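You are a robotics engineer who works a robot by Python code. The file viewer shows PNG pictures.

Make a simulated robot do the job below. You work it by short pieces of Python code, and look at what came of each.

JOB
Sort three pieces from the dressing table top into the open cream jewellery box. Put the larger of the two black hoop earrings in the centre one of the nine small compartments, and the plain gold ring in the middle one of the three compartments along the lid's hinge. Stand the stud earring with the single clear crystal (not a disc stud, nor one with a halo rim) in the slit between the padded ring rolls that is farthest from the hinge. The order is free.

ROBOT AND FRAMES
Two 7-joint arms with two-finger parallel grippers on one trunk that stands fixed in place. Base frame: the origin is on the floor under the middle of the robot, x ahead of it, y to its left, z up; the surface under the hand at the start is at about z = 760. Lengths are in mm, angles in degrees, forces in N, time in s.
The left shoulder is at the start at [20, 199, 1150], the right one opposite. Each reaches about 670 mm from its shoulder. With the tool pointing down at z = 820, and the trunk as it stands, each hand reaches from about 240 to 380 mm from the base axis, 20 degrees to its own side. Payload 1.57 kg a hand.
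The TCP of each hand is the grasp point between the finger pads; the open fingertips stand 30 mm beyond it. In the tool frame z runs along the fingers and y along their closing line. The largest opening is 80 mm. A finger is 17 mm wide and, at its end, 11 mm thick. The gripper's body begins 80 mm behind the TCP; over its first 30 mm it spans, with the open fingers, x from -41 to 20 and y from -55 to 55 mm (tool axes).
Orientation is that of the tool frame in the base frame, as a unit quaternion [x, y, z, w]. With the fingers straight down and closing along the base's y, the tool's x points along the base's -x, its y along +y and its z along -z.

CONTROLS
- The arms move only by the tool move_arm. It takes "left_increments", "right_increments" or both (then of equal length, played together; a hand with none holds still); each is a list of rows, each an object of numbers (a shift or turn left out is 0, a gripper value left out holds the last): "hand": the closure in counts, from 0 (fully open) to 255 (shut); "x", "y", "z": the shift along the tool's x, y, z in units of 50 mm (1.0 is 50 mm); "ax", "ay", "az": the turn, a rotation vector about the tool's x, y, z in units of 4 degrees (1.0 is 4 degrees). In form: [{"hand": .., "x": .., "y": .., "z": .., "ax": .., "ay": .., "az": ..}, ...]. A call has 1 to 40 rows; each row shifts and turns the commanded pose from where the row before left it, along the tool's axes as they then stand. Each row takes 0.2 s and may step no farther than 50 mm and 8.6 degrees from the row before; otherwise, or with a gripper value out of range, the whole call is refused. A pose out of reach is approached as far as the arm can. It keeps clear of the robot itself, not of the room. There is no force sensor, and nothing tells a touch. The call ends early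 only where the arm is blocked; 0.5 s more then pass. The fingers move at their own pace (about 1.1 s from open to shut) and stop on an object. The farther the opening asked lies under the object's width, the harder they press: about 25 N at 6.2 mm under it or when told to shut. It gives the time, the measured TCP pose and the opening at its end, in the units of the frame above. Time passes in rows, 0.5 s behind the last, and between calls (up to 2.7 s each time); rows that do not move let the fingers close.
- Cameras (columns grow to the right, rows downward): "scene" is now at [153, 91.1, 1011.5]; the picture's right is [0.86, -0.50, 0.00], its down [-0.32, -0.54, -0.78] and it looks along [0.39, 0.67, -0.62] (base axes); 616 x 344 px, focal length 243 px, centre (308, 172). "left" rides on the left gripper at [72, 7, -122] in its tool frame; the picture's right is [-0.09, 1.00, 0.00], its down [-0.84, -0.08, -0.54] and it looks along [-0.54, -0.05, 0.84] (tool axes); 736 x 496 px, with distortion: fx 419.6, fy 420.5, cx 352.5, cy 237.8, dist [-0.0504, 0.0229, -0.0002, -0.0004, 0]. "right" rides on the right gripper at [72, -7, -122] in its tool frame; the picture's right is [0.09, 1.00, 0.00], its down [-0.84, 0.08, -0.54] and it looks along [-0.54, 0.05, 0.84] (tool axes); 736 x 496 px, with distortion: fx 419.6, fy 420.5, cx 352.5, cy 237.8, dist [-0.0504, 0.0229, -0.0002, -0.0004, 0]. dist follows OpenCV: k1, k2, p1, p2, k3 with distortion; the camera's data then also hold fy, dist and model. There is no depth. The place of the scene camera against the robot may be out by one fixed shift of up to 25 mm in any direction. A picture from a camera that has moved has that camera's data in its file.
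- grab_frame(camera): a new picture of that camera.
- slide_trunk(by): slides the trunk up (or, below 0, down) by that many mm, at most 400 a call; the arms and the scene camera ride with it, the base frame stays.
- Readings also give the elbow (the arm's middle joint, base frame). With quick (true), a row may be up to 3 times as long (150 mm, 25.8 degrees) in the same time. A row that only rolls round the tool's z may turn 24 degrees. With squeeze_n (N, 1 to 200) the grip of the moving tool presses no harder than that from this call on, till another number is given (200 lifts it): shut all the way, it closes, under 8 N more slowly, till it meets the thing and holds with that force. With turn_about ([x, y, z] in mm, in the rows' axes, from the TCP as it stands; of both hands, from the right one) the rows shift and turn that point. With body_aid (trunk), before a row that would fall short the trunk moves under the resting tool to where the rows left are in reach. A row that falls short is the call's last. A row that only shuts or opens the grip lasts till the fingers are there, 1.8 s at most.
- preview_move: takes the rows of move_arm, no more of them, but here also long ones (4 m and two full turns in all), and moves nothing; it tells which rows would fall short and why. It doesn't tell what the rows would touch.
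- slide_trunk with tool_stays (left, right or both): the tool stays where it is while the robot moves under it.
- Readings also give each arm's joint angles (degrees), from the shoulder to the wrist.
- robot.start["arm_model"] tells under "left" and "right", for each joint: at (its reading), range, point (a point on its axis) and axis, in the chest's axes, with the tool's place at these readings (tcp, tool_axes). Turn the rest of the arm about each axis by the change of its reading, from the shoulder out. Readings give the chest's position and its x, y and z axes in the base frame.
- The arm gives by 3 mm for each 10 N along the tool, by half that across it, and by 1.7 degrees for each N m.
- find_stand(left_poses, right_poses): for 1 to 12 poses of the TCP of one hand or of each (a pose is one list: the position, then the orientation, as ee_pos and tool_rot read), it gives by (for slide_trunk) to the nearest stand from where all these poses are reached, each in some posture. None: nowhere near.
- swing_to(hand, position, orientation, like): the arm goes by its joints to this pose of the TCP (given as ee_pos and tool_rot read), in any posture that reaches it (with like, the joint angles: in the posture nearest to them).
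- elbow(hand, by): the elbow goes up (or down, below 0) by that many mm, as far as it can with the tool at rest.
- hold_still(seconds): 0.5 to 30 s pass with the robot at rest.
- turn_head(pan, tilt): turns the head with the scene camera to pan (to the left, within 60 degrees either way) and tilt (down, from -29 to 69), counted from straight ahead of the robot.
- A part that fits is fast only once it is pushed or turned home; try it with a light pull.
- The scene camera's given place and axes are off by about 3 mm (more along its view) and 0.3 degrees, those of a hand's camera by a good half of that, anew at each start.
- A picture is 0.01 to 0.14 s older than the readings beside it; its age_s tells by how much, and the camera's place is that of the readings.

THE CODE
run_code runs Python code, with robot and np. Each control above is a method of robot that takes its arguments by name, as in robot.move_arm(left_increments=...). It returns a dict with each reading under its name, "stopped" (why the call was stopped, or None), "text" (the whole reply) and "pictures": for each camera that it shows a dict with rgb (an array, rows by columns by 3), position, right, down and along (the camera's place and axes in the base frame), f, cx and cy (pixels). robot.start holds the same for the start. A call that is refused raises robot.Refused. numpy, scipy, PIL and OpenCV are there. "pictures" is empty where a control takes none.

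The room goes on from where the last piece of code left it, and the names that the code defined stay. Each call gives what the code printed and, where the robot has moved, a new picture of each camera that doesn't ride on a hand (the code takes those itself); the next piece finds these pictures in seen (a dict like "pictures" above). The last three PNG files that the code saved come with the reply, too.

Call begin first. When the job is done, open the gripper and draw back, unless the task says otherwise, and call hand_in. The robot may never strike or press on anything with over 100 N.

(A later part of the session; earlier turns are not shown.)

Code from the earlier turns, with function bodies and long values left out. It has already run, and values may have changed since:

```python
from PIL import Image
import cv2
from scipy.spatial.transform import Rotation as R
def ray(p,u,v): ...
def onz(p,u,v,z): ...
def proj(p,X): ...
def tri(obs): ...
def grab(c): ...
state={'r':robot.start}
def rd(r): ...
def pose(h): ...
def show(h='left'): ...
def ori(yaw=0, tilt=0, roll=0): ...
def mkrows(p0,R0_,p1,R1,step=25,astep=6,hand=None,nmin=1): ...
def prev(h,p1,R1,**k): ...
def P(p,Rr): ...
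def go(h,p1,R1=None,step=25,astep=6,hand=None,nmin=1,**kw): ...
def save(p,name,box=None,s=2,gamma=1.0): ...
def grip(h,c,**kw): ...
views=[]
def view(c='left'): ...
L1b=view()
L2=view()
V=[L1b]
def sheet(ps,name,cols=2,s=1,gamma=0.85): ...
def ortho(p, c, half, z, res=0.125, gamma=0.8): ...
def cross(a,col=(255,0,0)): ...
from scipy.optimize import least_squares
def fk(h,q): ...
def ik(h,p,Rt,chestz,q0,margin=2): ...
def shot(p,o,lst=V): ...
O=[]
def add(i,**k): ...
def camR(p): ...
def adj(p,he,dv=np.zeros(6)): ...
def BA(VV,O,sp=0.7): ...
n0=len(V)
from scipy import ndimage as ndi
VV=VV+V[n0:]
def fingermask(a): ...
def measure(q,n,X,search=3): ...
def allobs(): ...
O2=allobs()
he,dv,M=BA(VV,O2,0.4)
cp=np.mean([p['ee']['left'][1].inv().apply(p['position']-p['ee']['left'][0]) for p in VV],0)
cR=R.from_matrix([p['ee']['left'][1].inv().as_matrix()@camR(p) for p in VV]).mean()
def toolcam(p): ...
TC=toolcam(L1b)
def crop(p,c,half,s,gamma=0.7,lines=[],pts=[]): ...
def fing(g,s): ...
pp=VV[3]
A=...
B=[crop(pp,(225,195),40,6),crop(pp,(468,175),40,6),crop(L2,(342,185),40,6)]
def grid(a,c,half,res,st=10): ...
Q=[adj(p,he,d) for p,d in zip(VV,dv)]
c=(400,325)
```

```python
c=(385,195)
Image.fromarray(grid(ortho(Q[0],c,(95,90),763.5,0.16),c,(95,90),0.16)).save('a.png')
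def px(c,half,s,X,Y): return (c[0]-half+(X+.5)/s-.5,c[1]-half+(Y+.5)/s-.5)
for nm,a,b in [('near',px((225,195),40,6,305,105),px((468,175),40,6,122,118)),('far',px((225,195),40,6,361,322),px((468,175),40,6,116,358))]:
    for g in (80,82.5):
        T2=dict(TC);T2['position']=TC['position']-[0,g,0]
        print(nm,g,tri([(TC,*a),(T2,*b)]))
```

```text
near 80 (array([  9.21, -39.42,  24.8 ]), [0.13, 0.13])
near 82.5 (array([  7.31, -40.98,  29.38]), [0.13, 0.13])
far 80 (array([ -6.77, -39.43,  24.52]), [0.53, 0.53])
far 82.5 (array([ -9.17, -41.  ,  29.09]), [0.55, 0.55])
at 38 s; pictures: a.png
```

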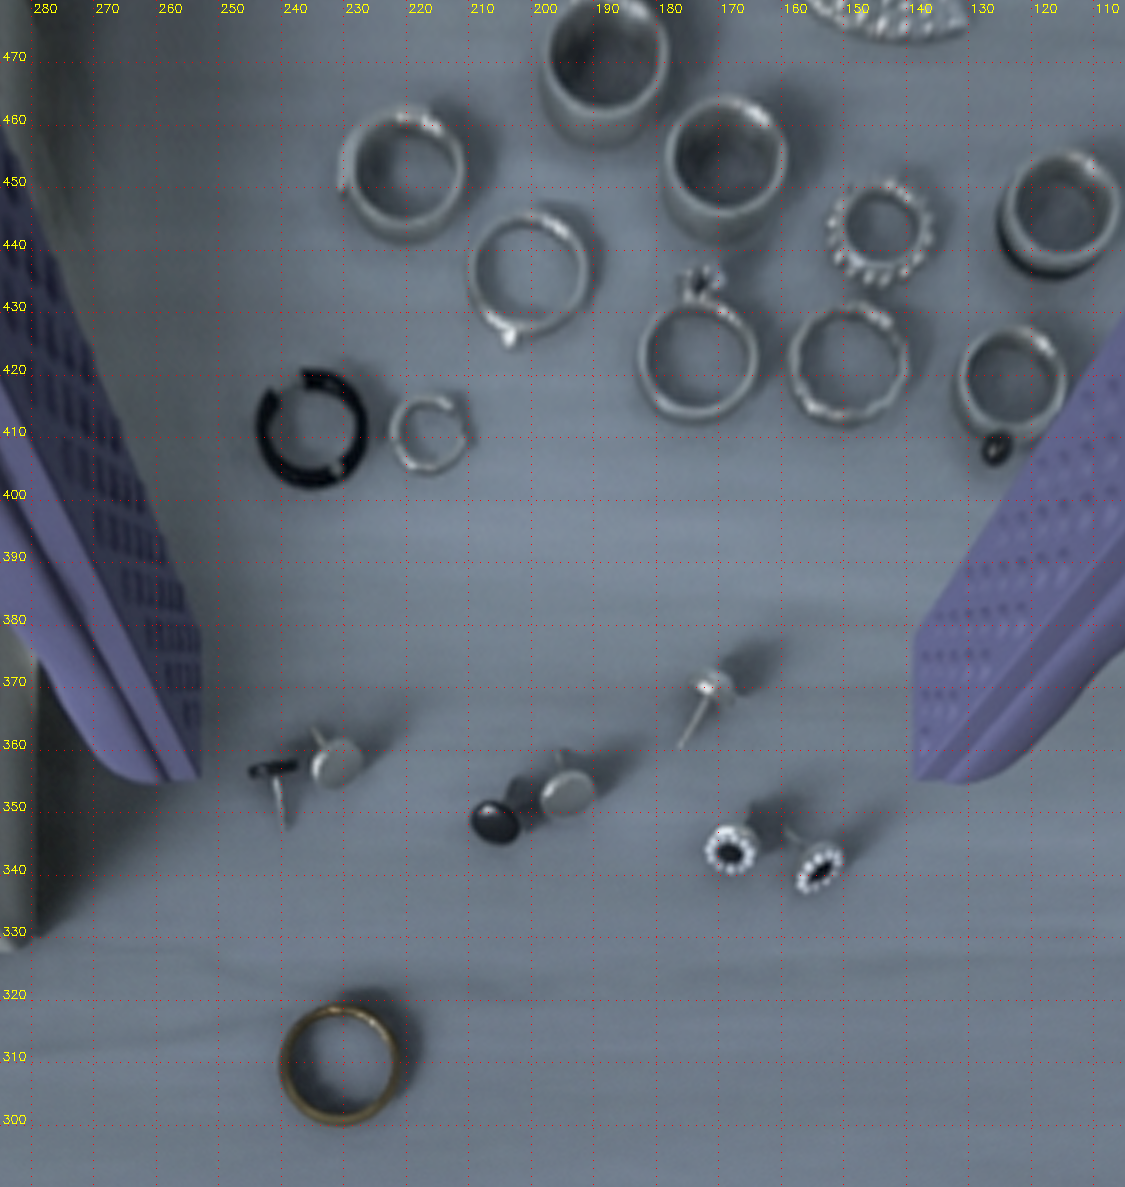

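```python
def measure(q,n,X,search=3):
    res=0.1;half={'gold':11,'big':10.5,'small':8,'bp':3,'bd':5,'h1':4,'h2':4,'sh':7.5}.get(n,7 if n[0]=='X' else 11)
    H=half+search
    uvc=proj(q,[X+[sx*half,sy*half,0] for sx in(-1,1) for sy in(-1,1)])
    if uvc.min()<1 or uvc[:,0].max()>734 or uvc[:,1].max()>372: return None
    a=ortho(q,X,H,X[2],res,1.0)
    k=int(search/res)
    if fingermask(a)[k:-k,k:-k].mean()>0.02: return None
    a=a.astype(np.float32);g=a.mean(2)
    N=int(round(2*half/res));yy,xx=(np.mgrid[:N,:N]+.5)*res-half;rr=np.hypot(xx,yy)
    if n=='gold': F=(a[...,0]-a[...,2])/(g+20);T=np.exp(-(rr-8.8)**2/2/0.7**2)
    elif n=='big': F=-np.minimum(g,np.median(g)*0.55);T=np.exp(-(rr-7.8)**2/2/0.9**2)
    elif n=='small': F=-np.minimum(g,np.median(g)*0.55);T=np.exp(-(rr-5.5)**2/2/0.9**2)
    elif n=='bp': F=-np.minimum(g,np.median(g)*0.65);T=ndi.gaussian_filter((rr<2.3)*1.,3)
    elif n=='bd': F=-np.minimum(g,np.median(g)*0.55);T=ndi.gaussian_filter((rr<3.4)*1.,4)
    elif n[0] in 'sr':
        F=(a[...,0]+a[...,1]-2*a[...,2])/(g+20);T=np.exp(-(rr-{'sh':5.5}.get(n,8.8))**2/2/0.7**2)
    else:
        F=g-ndi.gaussian_filter(g,12);T=np.maximum(np.exp(-xx**2/2/0.6**2),np.exp(-yy**2/2/0.6**2))
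    c=cv2.matchTemplate(F.astype(np.float32),T.astype(np.float32),cv2.TM_CCOEFF_NORMED)
    i,j=np.unravel_index(c.argmax(),c.shape)
    if c.max()<0.55 or min(i,j)==0 or i==c.shape[0]-1 or j==c.shape[1]-1: return None
    Y=np.array([X[0]+H-(i+N/2)*res,X[1]+H-(j+N/2)*res,X[2]])
    return proj(q,Y)[0],c.max(),Y
M.update(bd=np.array([347.5,205.5,765.]),sh=np.array([410.3,216.3,763.]),r1=np.array([436,200,763.]),r2=np.array([422,173,763.]),r3=np.array([422,149,763.]),r4=np.array([452,220.5,763.5]))
O2=allobs()
he,dv,M=BA(VV,O2,0.4)
TC=toolcam(L1b);Q=[adj(p,he,d) for p,d in zip(VV,dv)]
def locate(p,skip=(),verbose=True):
    d=np.zeros(6)
    for it in range(2):
        q=adj(p,he,d);ob=[]
        for n,X in M.items():
            if n in skip or n in gone: continue
            m=measure(q,n,X)
            if m is not None: ob.append((n,X,m[0]))
        if not ob: break
        f=lambda d:np.r_[((proj(adj(p,he,d),[o[1] for o in ob])-np.array([o[2] for o in ob]))/0.4).ravel(),d[:3]/0.5,d[3:]/0.1]
        s=least_squares(f,d,loss='soft_l1');d=s.x
    q=adj(p,he,d)
    Rt=R.from_matrix(camR(q))*R.from_matrix(camR(TC)).inv()
    t=q['position']-Rt.apply(TC['position'])
    q['tcp']=t;q['Rt']=Rt
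    if verbose: print(' vis tcp',t,'read',p['ee']['left'][0],'n',[o[0] for o in ob],'rms',np.sqrt(np.mean(s.fun[:-6]**2)).round(2)*.4 if ob else None,'zaxis',Rt.apply([0,0,57.3])[:2],'yaw',np.degrees(np.arctan2(-Rt.apply([0,1,0])[0],Rt.apply([0,1,0])[1])).round(1))
    return q
gone=set()
def look(**k): return locate(view(),**k)
def dmove(d,dR=None,step=5,hand=None,h='left',**kw):
    p0,Rr=pose(h);R1=Rr if dR is None else dR*Rr
    rows=mkrows(p0,Rr,p0+np.array(d,float),R1,step,3,hand)
    return rd(robot.move_arm(**{h+'_increments':rows},**kw))
go('left',[309.7,230.4,850],ori(-90),hand=160)
q=look()
go('left',[309.7,230.4,815],ori(-90),step=10)
q=look();save(q,'a.png',gamma=0.8)
```

```text
0  X00:[0. 0.](0.77) X01:[ 0.  -0.1](0.77) X11:[0.1 0. ](0.75) big:[-0.1  0. ](0.86) bp:[ 0.1 -0.1](0.78) gold:[-0.1  0. ](0.97) bd:[ 0.  -0.3](0.75) sh:[0.8 0.3](0.86) r1:[0.7 0.7](0.74) r2:[0.9 0.3](0.75) r3:[0.3 0.2](0.84) r4:[ 0.4 -0.4](0.75)
1  X00:[0.1 0. ](0.79) X01:[ 0.1 -0.1](0.77) X10:[0.1 0.1](0.78) big:[0. 0.](0.85) bp:[0. 0.](0.76) gold:[-0.1  0. ](0.98) small:[0. 0.](0.82) bd:[ 0.6 -2.4](0.67) sh:[0.7 0.5](0.86) r3:[0.2 0.5](0.87) r4:[0.3 0.1](0.75)
2  X10:[0. 0.](0.70) big:[0.  0.2](0.69) bp:[ 0.  -0.1](0.63) gold:[ 0.  -0.1](0.97) small:[ 0.  -0.1](0.81) bd:[ 0.1 -0.3](0.70) r2:[0.7 0.1](0.77) r3:[0.2 0. ](0.81)
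3  big:[ 0.  -0.1](0.87) gold:[0.2 0. ](0.97) small:[-0.2  0.1](0.82) bd:[ 0.7 -0.7](0.58) sh:[0.4 0.2](0.83) r1:[0.1 0.6](0.78) r4:[-0.4 -0.6](0.77)
4  X00:[0. 0.](0.77) X01:[-0.1  0. ](0.78) bp:[0. 0.](0.79) gold:[0. 0.](0.94) small:[ 0.  -0.1](0.83) bd:[ 1.5 -2. ](0.57)
5  X00:[0. 0.](0.79) X01:[0. 0.](0.79) big:[0.2 0. ](0.84) bp:[0. 0.](0.67) gold:[0. 0.](0.92) small:[ 0.  -0.2](0.83) bd:[ 1.5 -1.4](0.55) sh:[0.5 0.2](0.86)
6  X00:[-0.1  0.1](0.72) X01:[0.  0.1](0.71) X10:[0.1 0. ](0.62) X11:[0.  0.1](0.71) big:[ 0.1 -0.2](0.84) gold:[-0.1 -0.1](0.92) bd:[ 0.9 -2.5](0.55) sh:[ 0.5 -0.3](0.67) r1:[ 0.  -0.4](0.55) r2:[ 0.3 -1.1](0.69) r3:[-0.1 -1.2](0.73)
7  X00:[-0.1  0. ](0.73) X01:[0. 0.](0.72) X10:[-0.1  0. ](0.76) X11:[0.1 0. ](0.73) bp:[0.  0.1](0.56) bd:[ 0.1 -0.1](0.63) sh:[ 0.6 -0.1](0.83) r2:[ 0.8 -0.4](0.75) r3:[ 0.3 -0.3](0.73)
8  X10:[0. 0.](0.72) X11:[0. 0.](0.77) big:[-0.2 -0.2](0.81) sh:[ 0.9 -0.6](0.74) r1:[ 0.9 -0.5](0.65)
9  X00:[ 0.1 -0.1](0.79) X01:[-0.2 -0.2](0.80) X10:[-0.3  0. ](0.82) X11:[-0.1 -0.1](0.81) bp:[0.1 0. ](0.57) gold:[0.1 0. ](0.90) small:[0.  0.2](0.80) bd:[ 0.2 -0.5](0.67) r2:[0.7 0. ](0.69) r3:[0.2 0. ](0.71)
10  X01:[-0.1 -0.1](0.75) big:[0.1 0. ](0.86) bp:[-0.1  0. ](0.84) gold:[0.  0.1](0.96) bd:[ 0.3 -0.2](0.64) sh:[0.5 0.3](0.85)
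11  X00:[0. 0.](0.68) X10:[0.  0.1](0.68) X11:[-0.1  0. ](0.68) big:[ 0.1 -0.1](0.55) small:[0.  0.1](0.80) bd:[ 0.3 -0.3](0.69) sh:[0.8 0.2](0.81) r1:[0.7 0.5](0.75) r2:[ 0.8 -0.1](0.69) r3:[ 0.5 -0.1](0.73) r4:[ 0.3 -0.9](0.71)
12  X00:[0. 0.](0.76) X01:[ 0.  -0.1](0.75) X11:[0. 0.](0.78) big:[-0.3  0.1](0.83) bp:[0. 0.](0.57) small:[0. 0.](0.81) bd:[-0.4 -0.4](0.71) sh:[0.8 0.2](0.82) r1:[0.9 0.7](0.77) r2:[1.  0.1](0.71) r4:[ 0.7 -0.5](0.71)
he [3.75 1.45 1.19 0.04 0.03 0.02] sd [0.36 0.53 0.76 0.09 0.09 0.11] rms px 0.32391861696920327 max 2.766455353978756
[[ 0.07  0.13 -0.11  0.03  0.01  0.07]
 [-0.2  -0.1  -0.31 -0.06  0.05  0.02]
 [-0.15 -0.15 -0.2  -0.03  0.04  0.  ]
 [-0.04  0.41  0.35  0.02  0.01  0.03]
 [ 0.38  0.46 -0.63  0.04 -0.06 -0.08]
 [-0.56 -0.35 -0.11 -0.06  0.07 -0.04]
 [ 0.28 -0.51 -0.51  0.09 -0.04 -0.  ]
 [ 0.14  0.44  0.23 -0.   -0.04  0.02]
 [-0.18 -0.61 -0.16 -0.04  0.05 -0.06]
 [ 0.09  0.79  0.43  0.05 -0.13 -0.02]
 [ 0.23 -0.28  0.21 -0.03 -0.04  0.04]
 [-0.15 -0.07  0.4  -0.02 -0.01 -0.02]
 [-0.01  0.08  0.25  0.03 -0.03  0.08]]
X00 [378.62 311.68 783.57] [0.31 0.35 0.87]
X01 [378.69 339.3  783.61] [0.35 0.42 0.87]
X10 [425.86 311.66 783.43] [0.42 0.38 0.9 ]
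X11 [425.89 339.29 783.42] [0.45 0.43 0.91]
bd [348.22 204.2  763.13] [0.27 0.32 0.91]
big [411.39 234.89 763.39] [0.34 0.3  0.92]
bp [407.46 126.03 764.5 ] [0.42 0.51 0.96]
gold [309.76 230.41 763.39] [0.29 0.28 0.91]
r1 [435.83 200.94 764.04] [0.45 0.39 0.97]
r2 [422.11 173.54 764.05] [0.45 0.44 0.98]
r3 [421.71 149.6  763.94] [0.45 0.47 0.98]
r4 [451.15 220.19 764.84] [0.52 0.36 0.99]
sh [410.71 216.64 763.53] [0.34 0.31 0.92]
small [385.5  118.3  763.17] [0.4  0.53 0.96]
 go left -> [309.1 230.  851.2] err [-0.6 -0.4  1.2] rot err [ 0.   -0.16  0.16] gap 29.4 q [75.8, 60.1, -79.7, 114.7, 82.9, -91.0, -36.3]
 vis tcp [308.58 230.46 851.17] read [309.1 230.  851.2] n ['bd', 'big', 'bp', 'gold', 'r1', 'r2', 'r3', 'r4', 'sh', 'small'] rms 0.148 zaxis [ 0.07 -0.1 ] yaw -90.2
 go left -> [311.  229.7 815.5] err [ 1.3 -0.7  0.5] rot err [ 0.08 -0.08  0.16] gap 29.4 q [74.3, 59.3, -85.4, 112.8, 79.3, -84.8, -36.5]
 vis tcp [309.69 229.96 815.39] read [311.  229.7 815.5] n ['big', 'bp', 'r1', 'r2', 'r3', 'r4', 'sh', 'small'] rms 0.22000000000000003 zaxis [ 0.01 -0.06] yaw -90.1
at 43 s; pictures: scene, a.png
```

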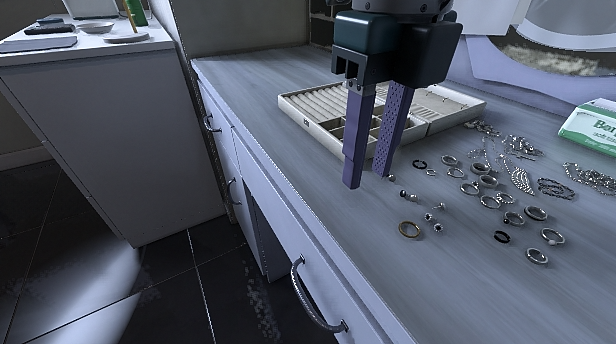

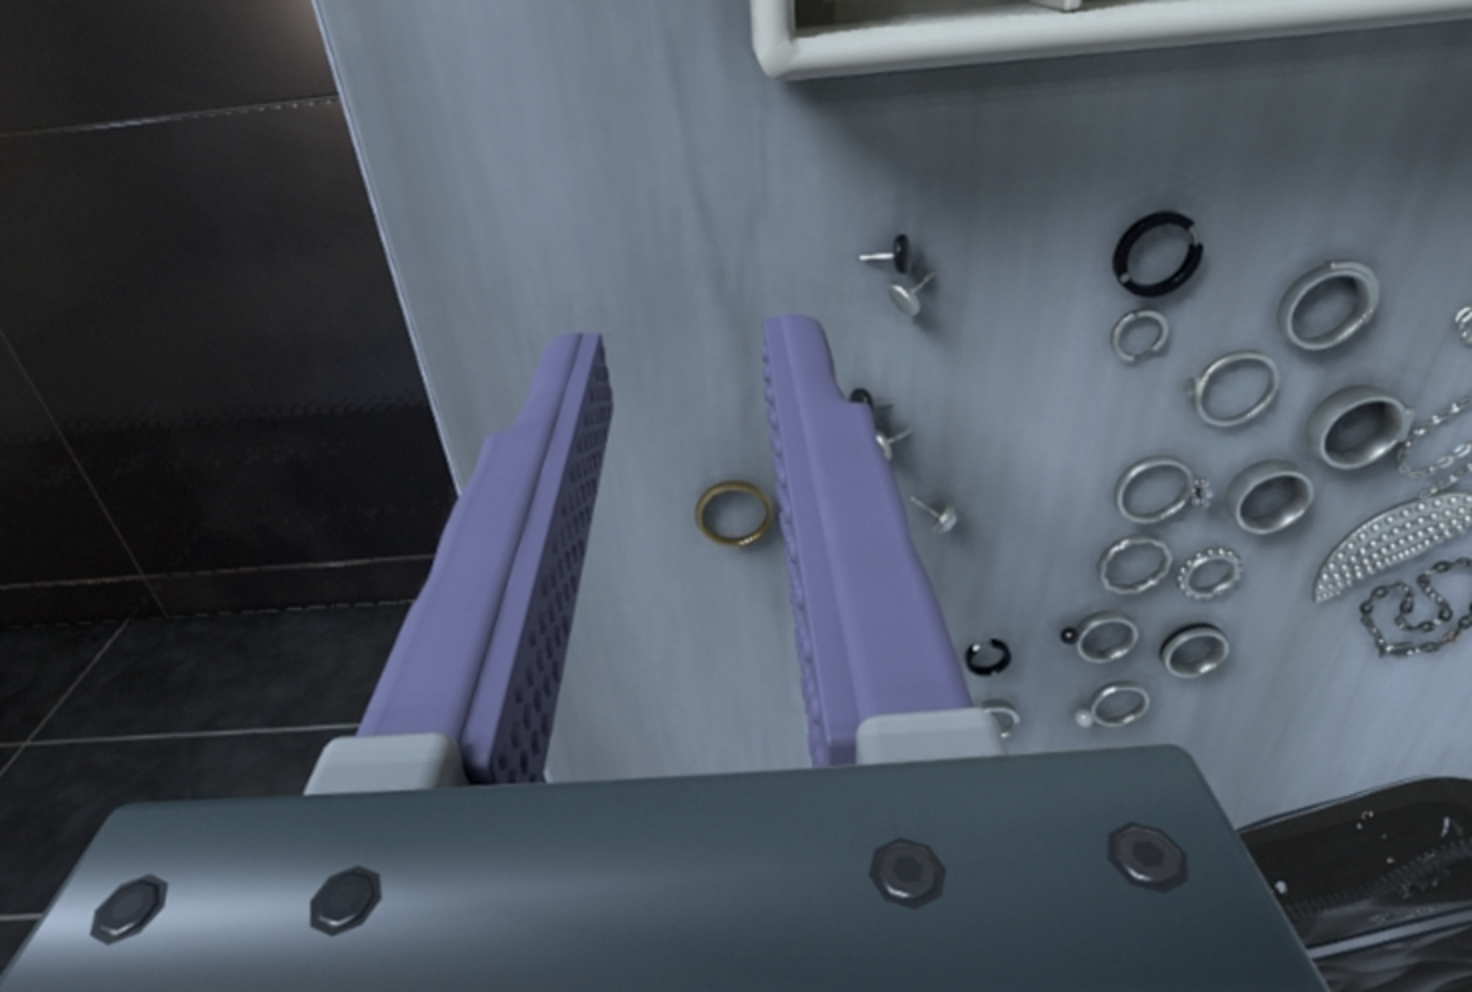

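```python
print(state['r']['text'])
q1=locate(views[-2]);
print(onz(q,735/2,513/2,763.4))
sheet([views[-2],views[-1]],'a.png')
c=(340,200)
Image.fromarray(np.hstack([grid(ortho(x,c,(70,60),763.5,0.2),c,(70,60),0.2) for x in (q1,q)])).save('b.png')
```

```text
time_s: 42.7
left_ee_pos: [311.0, 229.7, 815.5]
left_tool_rot: [0.708, 0.706, -0.001, 0.0]
left_finger_gap: 29.4
left_joint angles: [74.3, 59.3, -85.4, 112.8, 79.3, -84.8, -36.5]
left_elbow: [158.8, 393.2, 1048.9]
right_ee_pos: [290.0, -70.7, 949.9]
right_tool_rot: [0.0, 1.0, 0.0, 0.0]
right_finger_gap: 80.0
right_joint angles: [90.8, 25.6, -73.4, 109.8, -83.4, 105.7, -94.8]
right_elbow: [246.3, -282.0, 1096.2]
left joints allow a turn about the tool's z of: [130.0, -210.0]
trunk travel left (down, up): [-465.0, 775.0]
chest position: [0.9, -0.1, 1085.9]
chest axes: [[1.0, 0.0, 0.0], [0.0, 1.0, 0.0], [0.0, 0.0, 1.0]]
head pan, tilt: [59.7, 38.6]
 vis tcp [308.58 230.46 851.17] read [309.1 230.  851.2] n ['bd', 'big', 'bp', 'gold', 'r1', 'r2', 'r3', 'r4', 'sh', 'small'] rms 0.148 zaxis [ 0.07 -0.1 ] yaw -90.2
[316.6  176.09 763.4 ]
at 43 s; pictures: a.png, b.png
```

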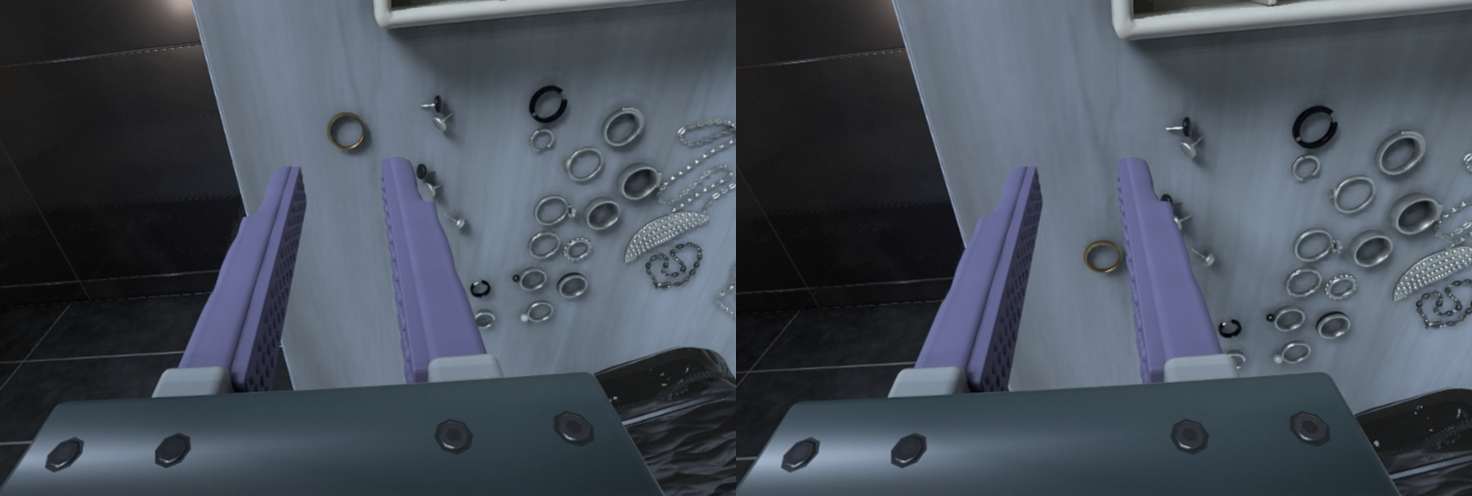

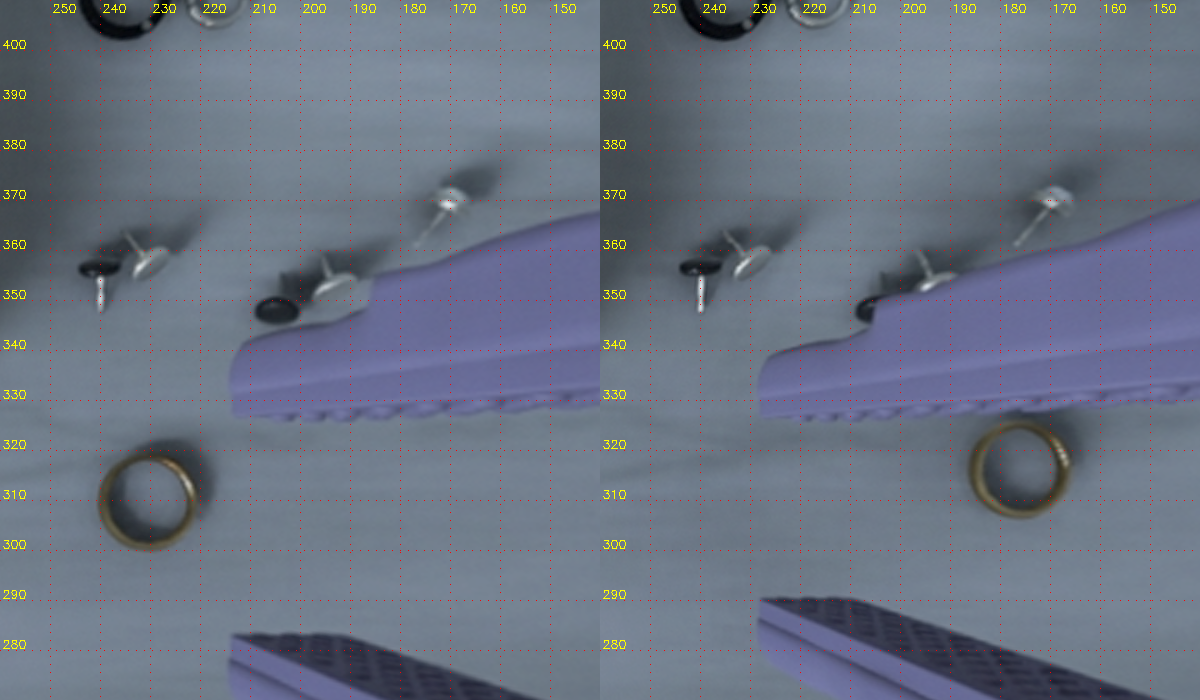

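```python
gone.add('gold');gone.add('bd')
go('left',[311,228,840],ori(-90))
go('left',[316.6,176.1,840],ori(0))
q=look()
m=measure(q,'gold',np.array([316.6,176.1,763.4]));print(m)
save(q,'a.png',gamma=0.8)
```

```text
go left -> [308.4 228.9 839.3] err [-2.6  0.9 -0.7] rot err [-0.24  0.24 -0.4 ] gap 29.4 q [77.0, 59.8, -83.5, 114.9, 81.7, -88.6, -34.7]
 go left -> [319.3 176.5 839.7] err [ 2.7  0.4 -0.3] rot err [0.11 0.23 0.11] gap 29.4 q [73.5, 47.9, -79.0, 111.4, 79.5, -92.8, 62.0]
 vis tcp [317.75 176.17 840.31] read [319.3 176.5 839.7] n ['X00', 'X01', 'X10', 'X11', 'r2', 'r3'] rms 0.132 zaxis [-0.37 -0.05] yaw -0.1
None
at 47 s; pictures: scene, a.png
```

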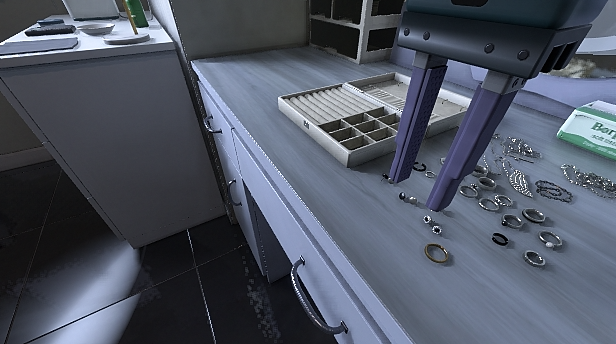

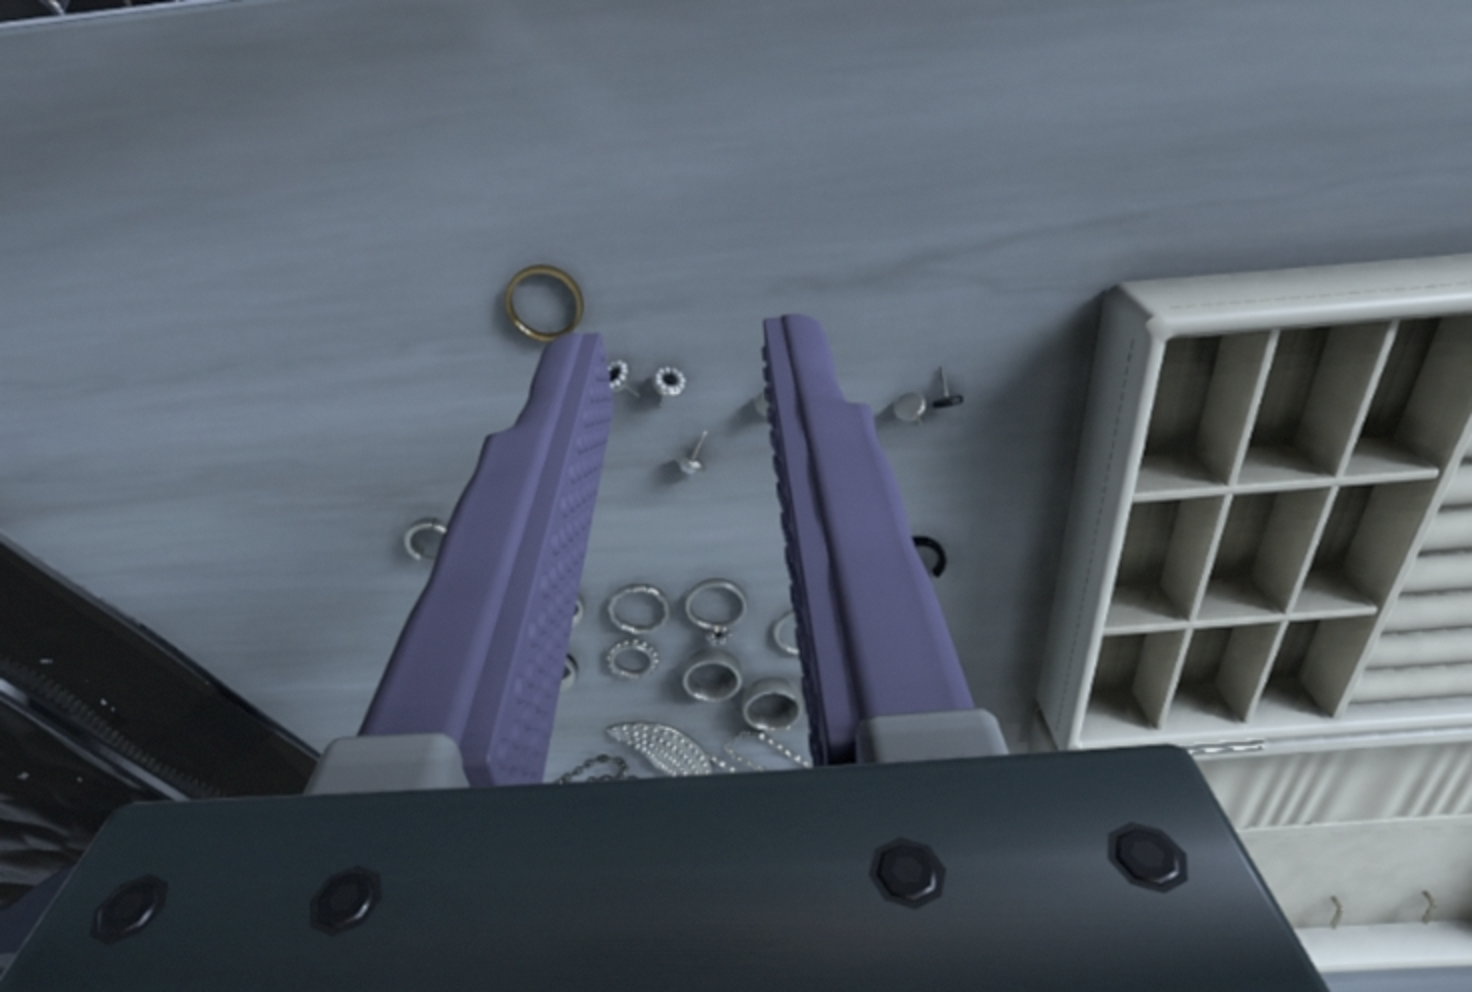

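```python
G=onz(q,544/2,303/2,763.4);print(G)
for k in range(2):
    rd(robot.hold_still(seconds=2))
    q=look()
    G2=onz(q,544/2,303/2,763.4);print(G2)
    a=q['rgb'].astype(int);mk=(a[...,0]-a[...,2]>15);mk[330:]=0;print(np.argwhere(mk).mean(0)[::-1],mk.sum())
save(q,'a.png',s=1,gamma=0.8)
```

```text
[320.38 139.75 763.4 ]
 vis tcp [317.39 176.14 840.33] read [318.9 176.5 839.8] n ['X00', 'X01', 'X10', 'X11', 'r2', 'r3'] rms 0.144 zaxis [-0.38 -0.11] yaw -0.2
[319.99 139.63 763.4 ]
[270.33 148.17] 193
 vis tcp [317.43 176.17 840.27] read [318.9 176.5 839.8] n ['X00', 'X01', 'X10', 'X11', 'r2', 'r3'] rms 0.11599999999999999 zaxis [-0.38 -0.11] yaw -0.1
[320.02 139.69 763.4 ]
[271.34 148.36] 214
at 51 s; pictures: scene, a.png
```

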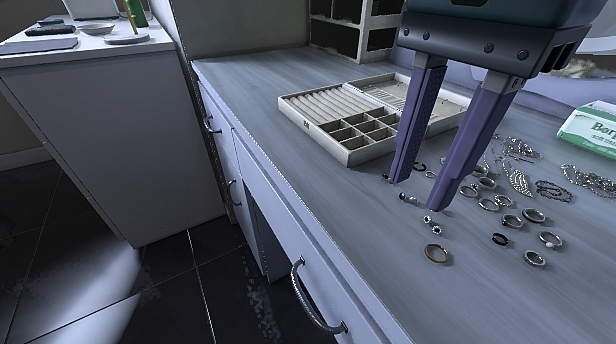

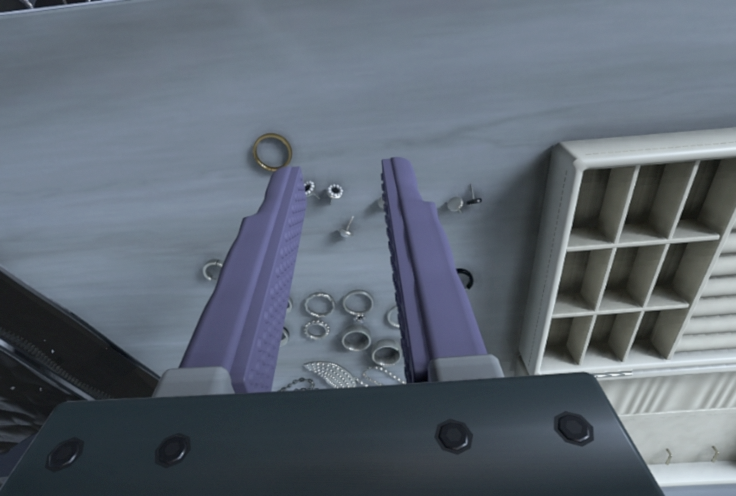

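```python
def servo(target,yaw=None,tol=0.4,n=3,q=None,Rt=None):
    for k in range(n):
        if q is None: q=look()
        d=np.array(target)-q['tcp']
        dR=None
        if yaw is not None: Rt=ori(yaw)
        if Rt is not None:
            e=Rt*q['Rt'].inv()
            if np.degrees(e.magnitude())>0.45: dR=e
        if np.abs(d).max()<tol and dR is None: return q
        dmove(d,dR,step=6);q=None
    return look()
dmove(np.array([320,139.7,830])-q['tcp'],step=12)
q=look()
m=measure(q,'gold',np.array([320,139.7,763.4]));print(m)
if m is not None:
    G=m[2]
    q=servo([G[0],G[1],805],yaw=0,q=q,n=2)
    m=measure(q,'gold',G);print(m)
save(q,'a.png',gamma=0.8)
```

```text
vis tcp [320.02 139.88 830.26] read [321.4 139.5 829.6] n ['X00', 'X10', 'big', 'bp', 'r3', 'sh', 'small'] rms 0.22400000000000003 zaxis [-0.34 -0.1 ] yaw -0.2
(array([343.34, 147.01]), np.float32(0.9751812), array([320.1, 139.7, 763.4]))
 vis tcp [319.77 139.64 804.64] read [321.3 139.8 803.6] n ['X10', 'big', 'bp', 'r3', 'sh', 'small'] rms 0.22400000000000003 zaxis [-0.56 -0.06] yaw -0.1
 vis tcp [320.71 139.82 804.67] read [321.8 140.2 804.7] n ['X10', 'big', 'bp', 'r3', 'sh', 'small'] rms 0.18400000000000002 zaxis [0.35 0.12] yaw -0.2
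(array([341.42, 166.73]), np.float32(0.9780091), array([320.4, 139.6, 763.4]))
at 54 s; pictures: scene, a.png
```

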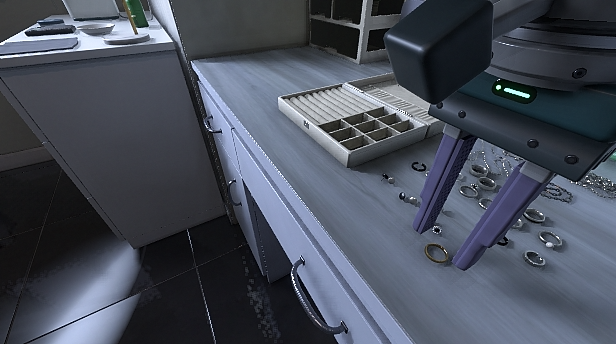

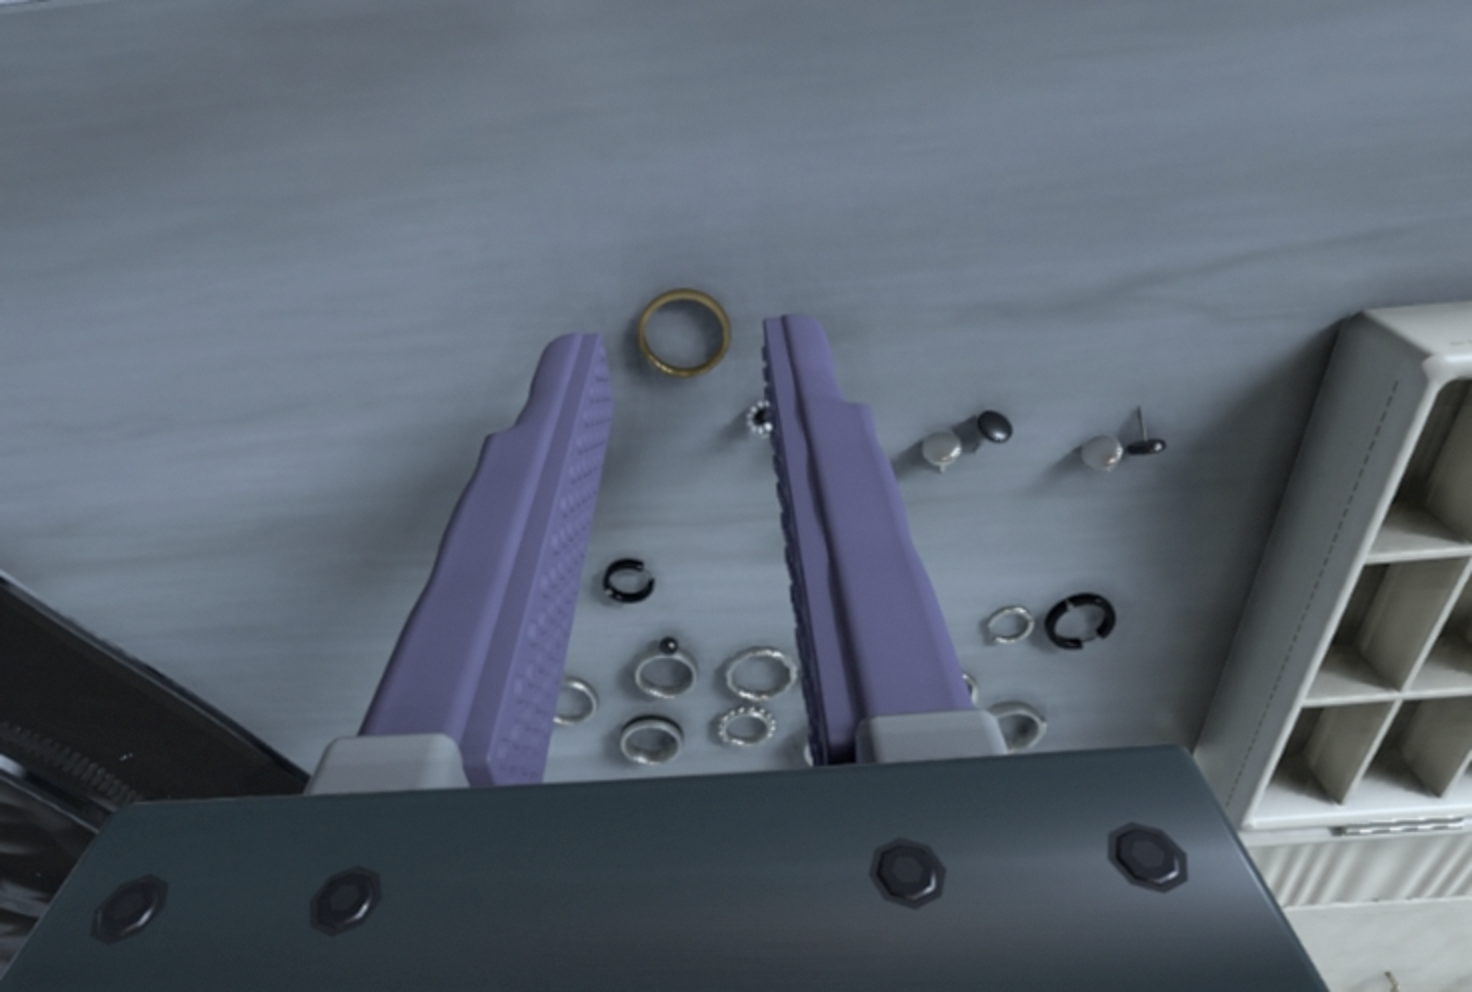

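```python
M['gold']=np.array([320.2,139.7,763.4]);gone.discard('gold')
dmove([0,0,-8],step=3);q=look();z0=q['tcp'][2];zr0=q['ee']['left'][0][2]
for k in range(1,9):
    dmove([0,0,-1]);q=look()
    lag=q['tcp'][2]-(z0-k);print(k,'lag',round(lag,2),'read lag',round(q['ee']['left'][0][2]-(zr0-k),2))
    if lag>1.2: break
save(q,'a.png',(260,120,440,240),6,gamma=0.8)
```

```text
vis tcp [319.67 140.48 797.18] read [321.3 138.6 796.7] n ['X10', 'big', 'bp', 'gold', 'r3', 'sh', 'small'] rms 0.27599999999999997 zaxis [0.33 0.03] yaw -0.2
 vis tcp [319.74 140.46 795.74] read [319.9 141.3 795.5] n ['big', 'bp', 'gold', 'r3', 'sh', 'small'] rms 0.256 zaxis [0.39 0.12] yaw -0.3
1 lag -0.43 read lag -0.2
 vis tcp [319.49 140.56 795.15] read [320.5 140.3 793.7] n ['big', 'bp', 'gold', 'r3', 'sh', 'small'] rms 0.284 zaxis [ 0.3  -0.03] yaw -0.2
2 lag -0.03 read lag -1.0
 vis tcp [320.49 139.93 793.74] read [322.1 139.6 793.2] n ['big', 'bp', 'gold', 'r3', 'sh', 'small'] rms 0.21600000000000003 zaxis [0.36 0.05] yaw -0.2
3 lag -0.43 read lag -0.5
 vis tcp [320.41 139.83 792.79] read [322.1 139.9 792.2] n ['big', 'bp', 'gold', 'r3', 'sh', 'small'] rms 0.236 zaxis [0.32 0.17] yaw -0.2
4 lag -0.38 read lag -0.5
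 vis tcp [319.56 140.45 791.86] read [320.2 140.7 791.7] n ['big', 'bp', 'gold', 'sh', 'small'] rms 0.284 zaxis [0.32 0.01] yaw -0.2
5 lag -0.32 read lag 0.0
 vis tcp [319.72 140.43 790.72] read [320.4 140.5 790. ] n ['big', 'bp', 'gold', 'sh', 'small'] rms 0.396 zaxis [0.35 0.09] yaw -0.2
6 lag -0.46 read lag -0.7
 vis tcp [319.63 140.38 790.6 ] read [320.4 140.5 789.9] n ['big', 'bp', 'gold', 'sh', 'small'] rms 0.296 zaxis [0.34 0.09] yaw -0.2
7 lag 0.42 read lag 0.2
 vis tcp [319.63 140.32 790.93] read [320.5 140.4 789.8] n ['big', 'bp', 'gold', 'sh', 'small'] rms 0.32000000000000006 zaxis [0.06 0.  ] yaw -0.2
8 lag 1.76 read lag 1.1
at 59 s; pictures: scene, a.png
```

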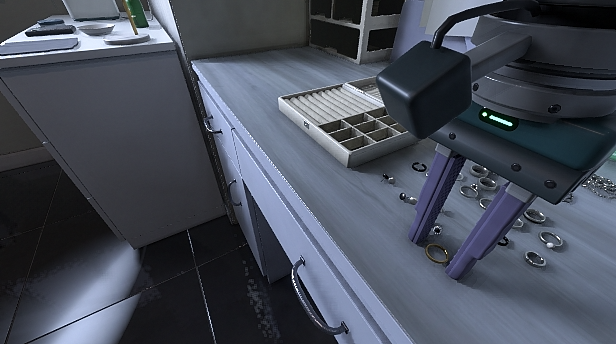

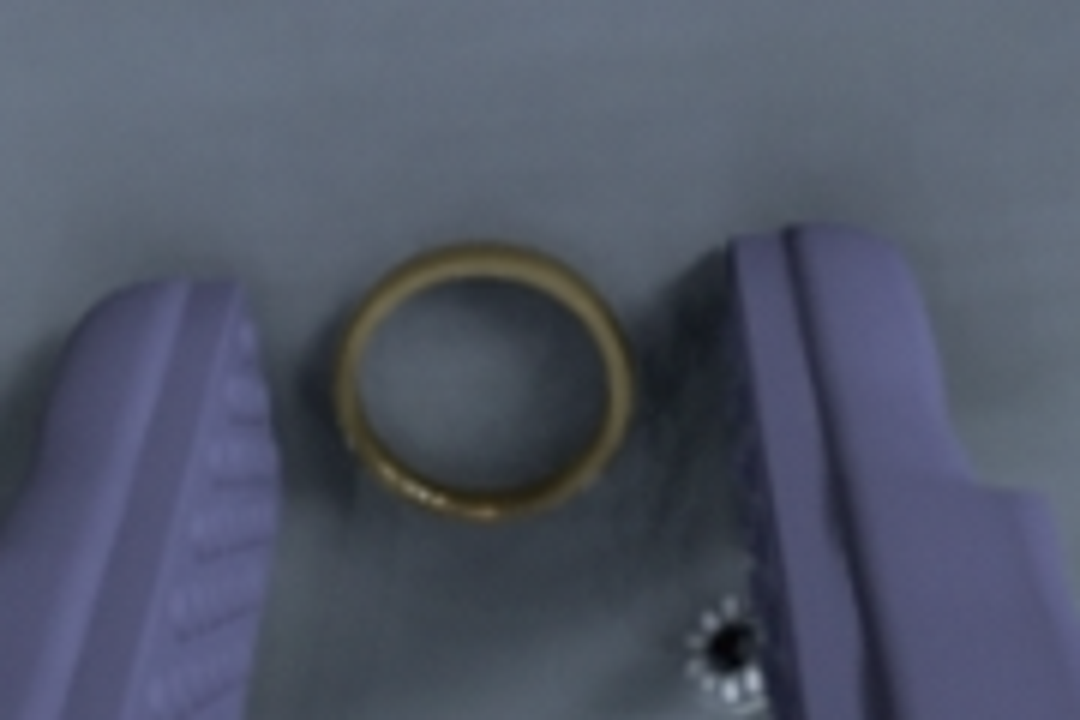

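```python
ZT=790.7
dmove([0,-0.8,2.6]);q=look()
grip('left',255,squeeze_n=7)
rd(robot.hold_still(seconds=1));print(state['r']['left_finger_gap'])
q=look(skip=['gold'])
save(q,'a.png',(260,120,440,240),6,gamma=0.8)
```

```text
vis tcp [319.69 138.7  791.65] read [320.8 137.5 791.1] n ['big', 'bp', 'gold', 'sh', 'small'] rms 0.44400000000000006 zaxis [0.23 0.06] yaw -0.3
 grip 255 gap 18.6 [320.8, 137.5, 791.2]
18.6
 vis tcp [319.5  138.72 791.99] read [320.8 137.5 791.3] n ['big', 'sh', 'small'] rms 0.22400000000000003 zaxis [0.28 0.06] yaw 0.2
at 62 s; pictures: scene, a.png
```

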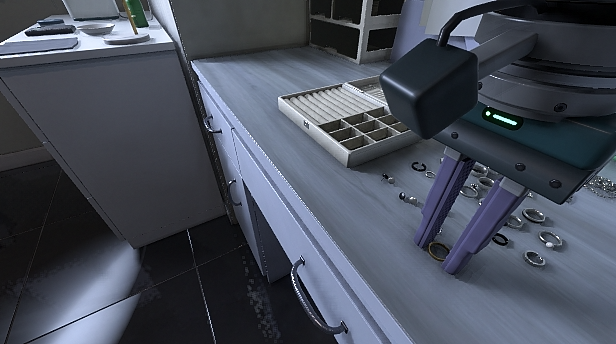

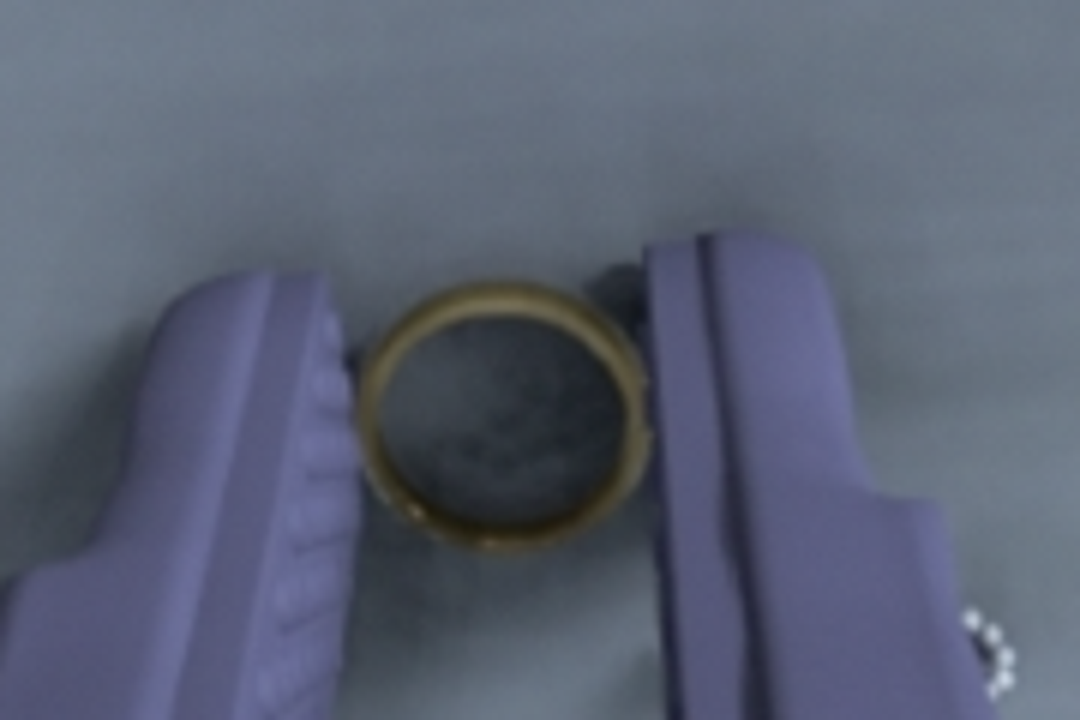

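```python
gone.add('gold')
dmove([0,0,10],step=4);dmove([0,0,45],step=12)
q=look();A=crop(q,(345,180),(70,50),5)
print(state['r']['left_finger_gap'])
pv=robot.preview_move(left_increments=mkrows(*pose('left'),[449,325,845],ori(-90),step=14,astep=5));print(pv['text'])
if 'every row is in reach' in pv['text']:
    go('left',[449,325,845],ori(-90),step=14,astep=5)
    rd(robot.hold_still(seconds=0.5))
    q=look();show()
    Image.fromarray(np.hstack([A,crop(q,(345,180),(70,50),5)])).save('b.png')
    save(q,'a.png',gamma=0.8)
```

```text
vis tcp [320.4  139.7  846.78] read [320.5 138.7 845.4] n ['X00', 'X10', 'X11', 'big', 'bp', 'r4', 'sh', 'small'] rms 0.148 zaxis [0.31 0.07] yaw 0.3
18.6
every row is in reach
 go left -> [449.2 323.9 844.5] err [ 0.2 -1.1 -0.5] rot err [ 0.08 -0.08  0.  ] gap 18.6 q [81.5, 35.9, -79.1, 41.6, 81.0, -88.9, -84.9]
 vis tcp [448.28 324.81 843.99] read [449.3 325.2 843.5] n ['X00', 'X01', 'X11', 'r1', 'r2'] rms 0.17600000000000002 zaxis [-0.08  0.05] yaw -90.2
t 68.7 left [449.3, 325.2, 843.5] [0.707, 0.707, 0.0, -0.001] gap 18.6 q [81.4, 35.9, -79.2, 41.7, 81.0, -88.7, -84.9] elb [228.2, 319.7, 1064.6] chest [0.5, 0.4, 1088.6]
at 69 s; pictures: scene, b.png, a.png
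```

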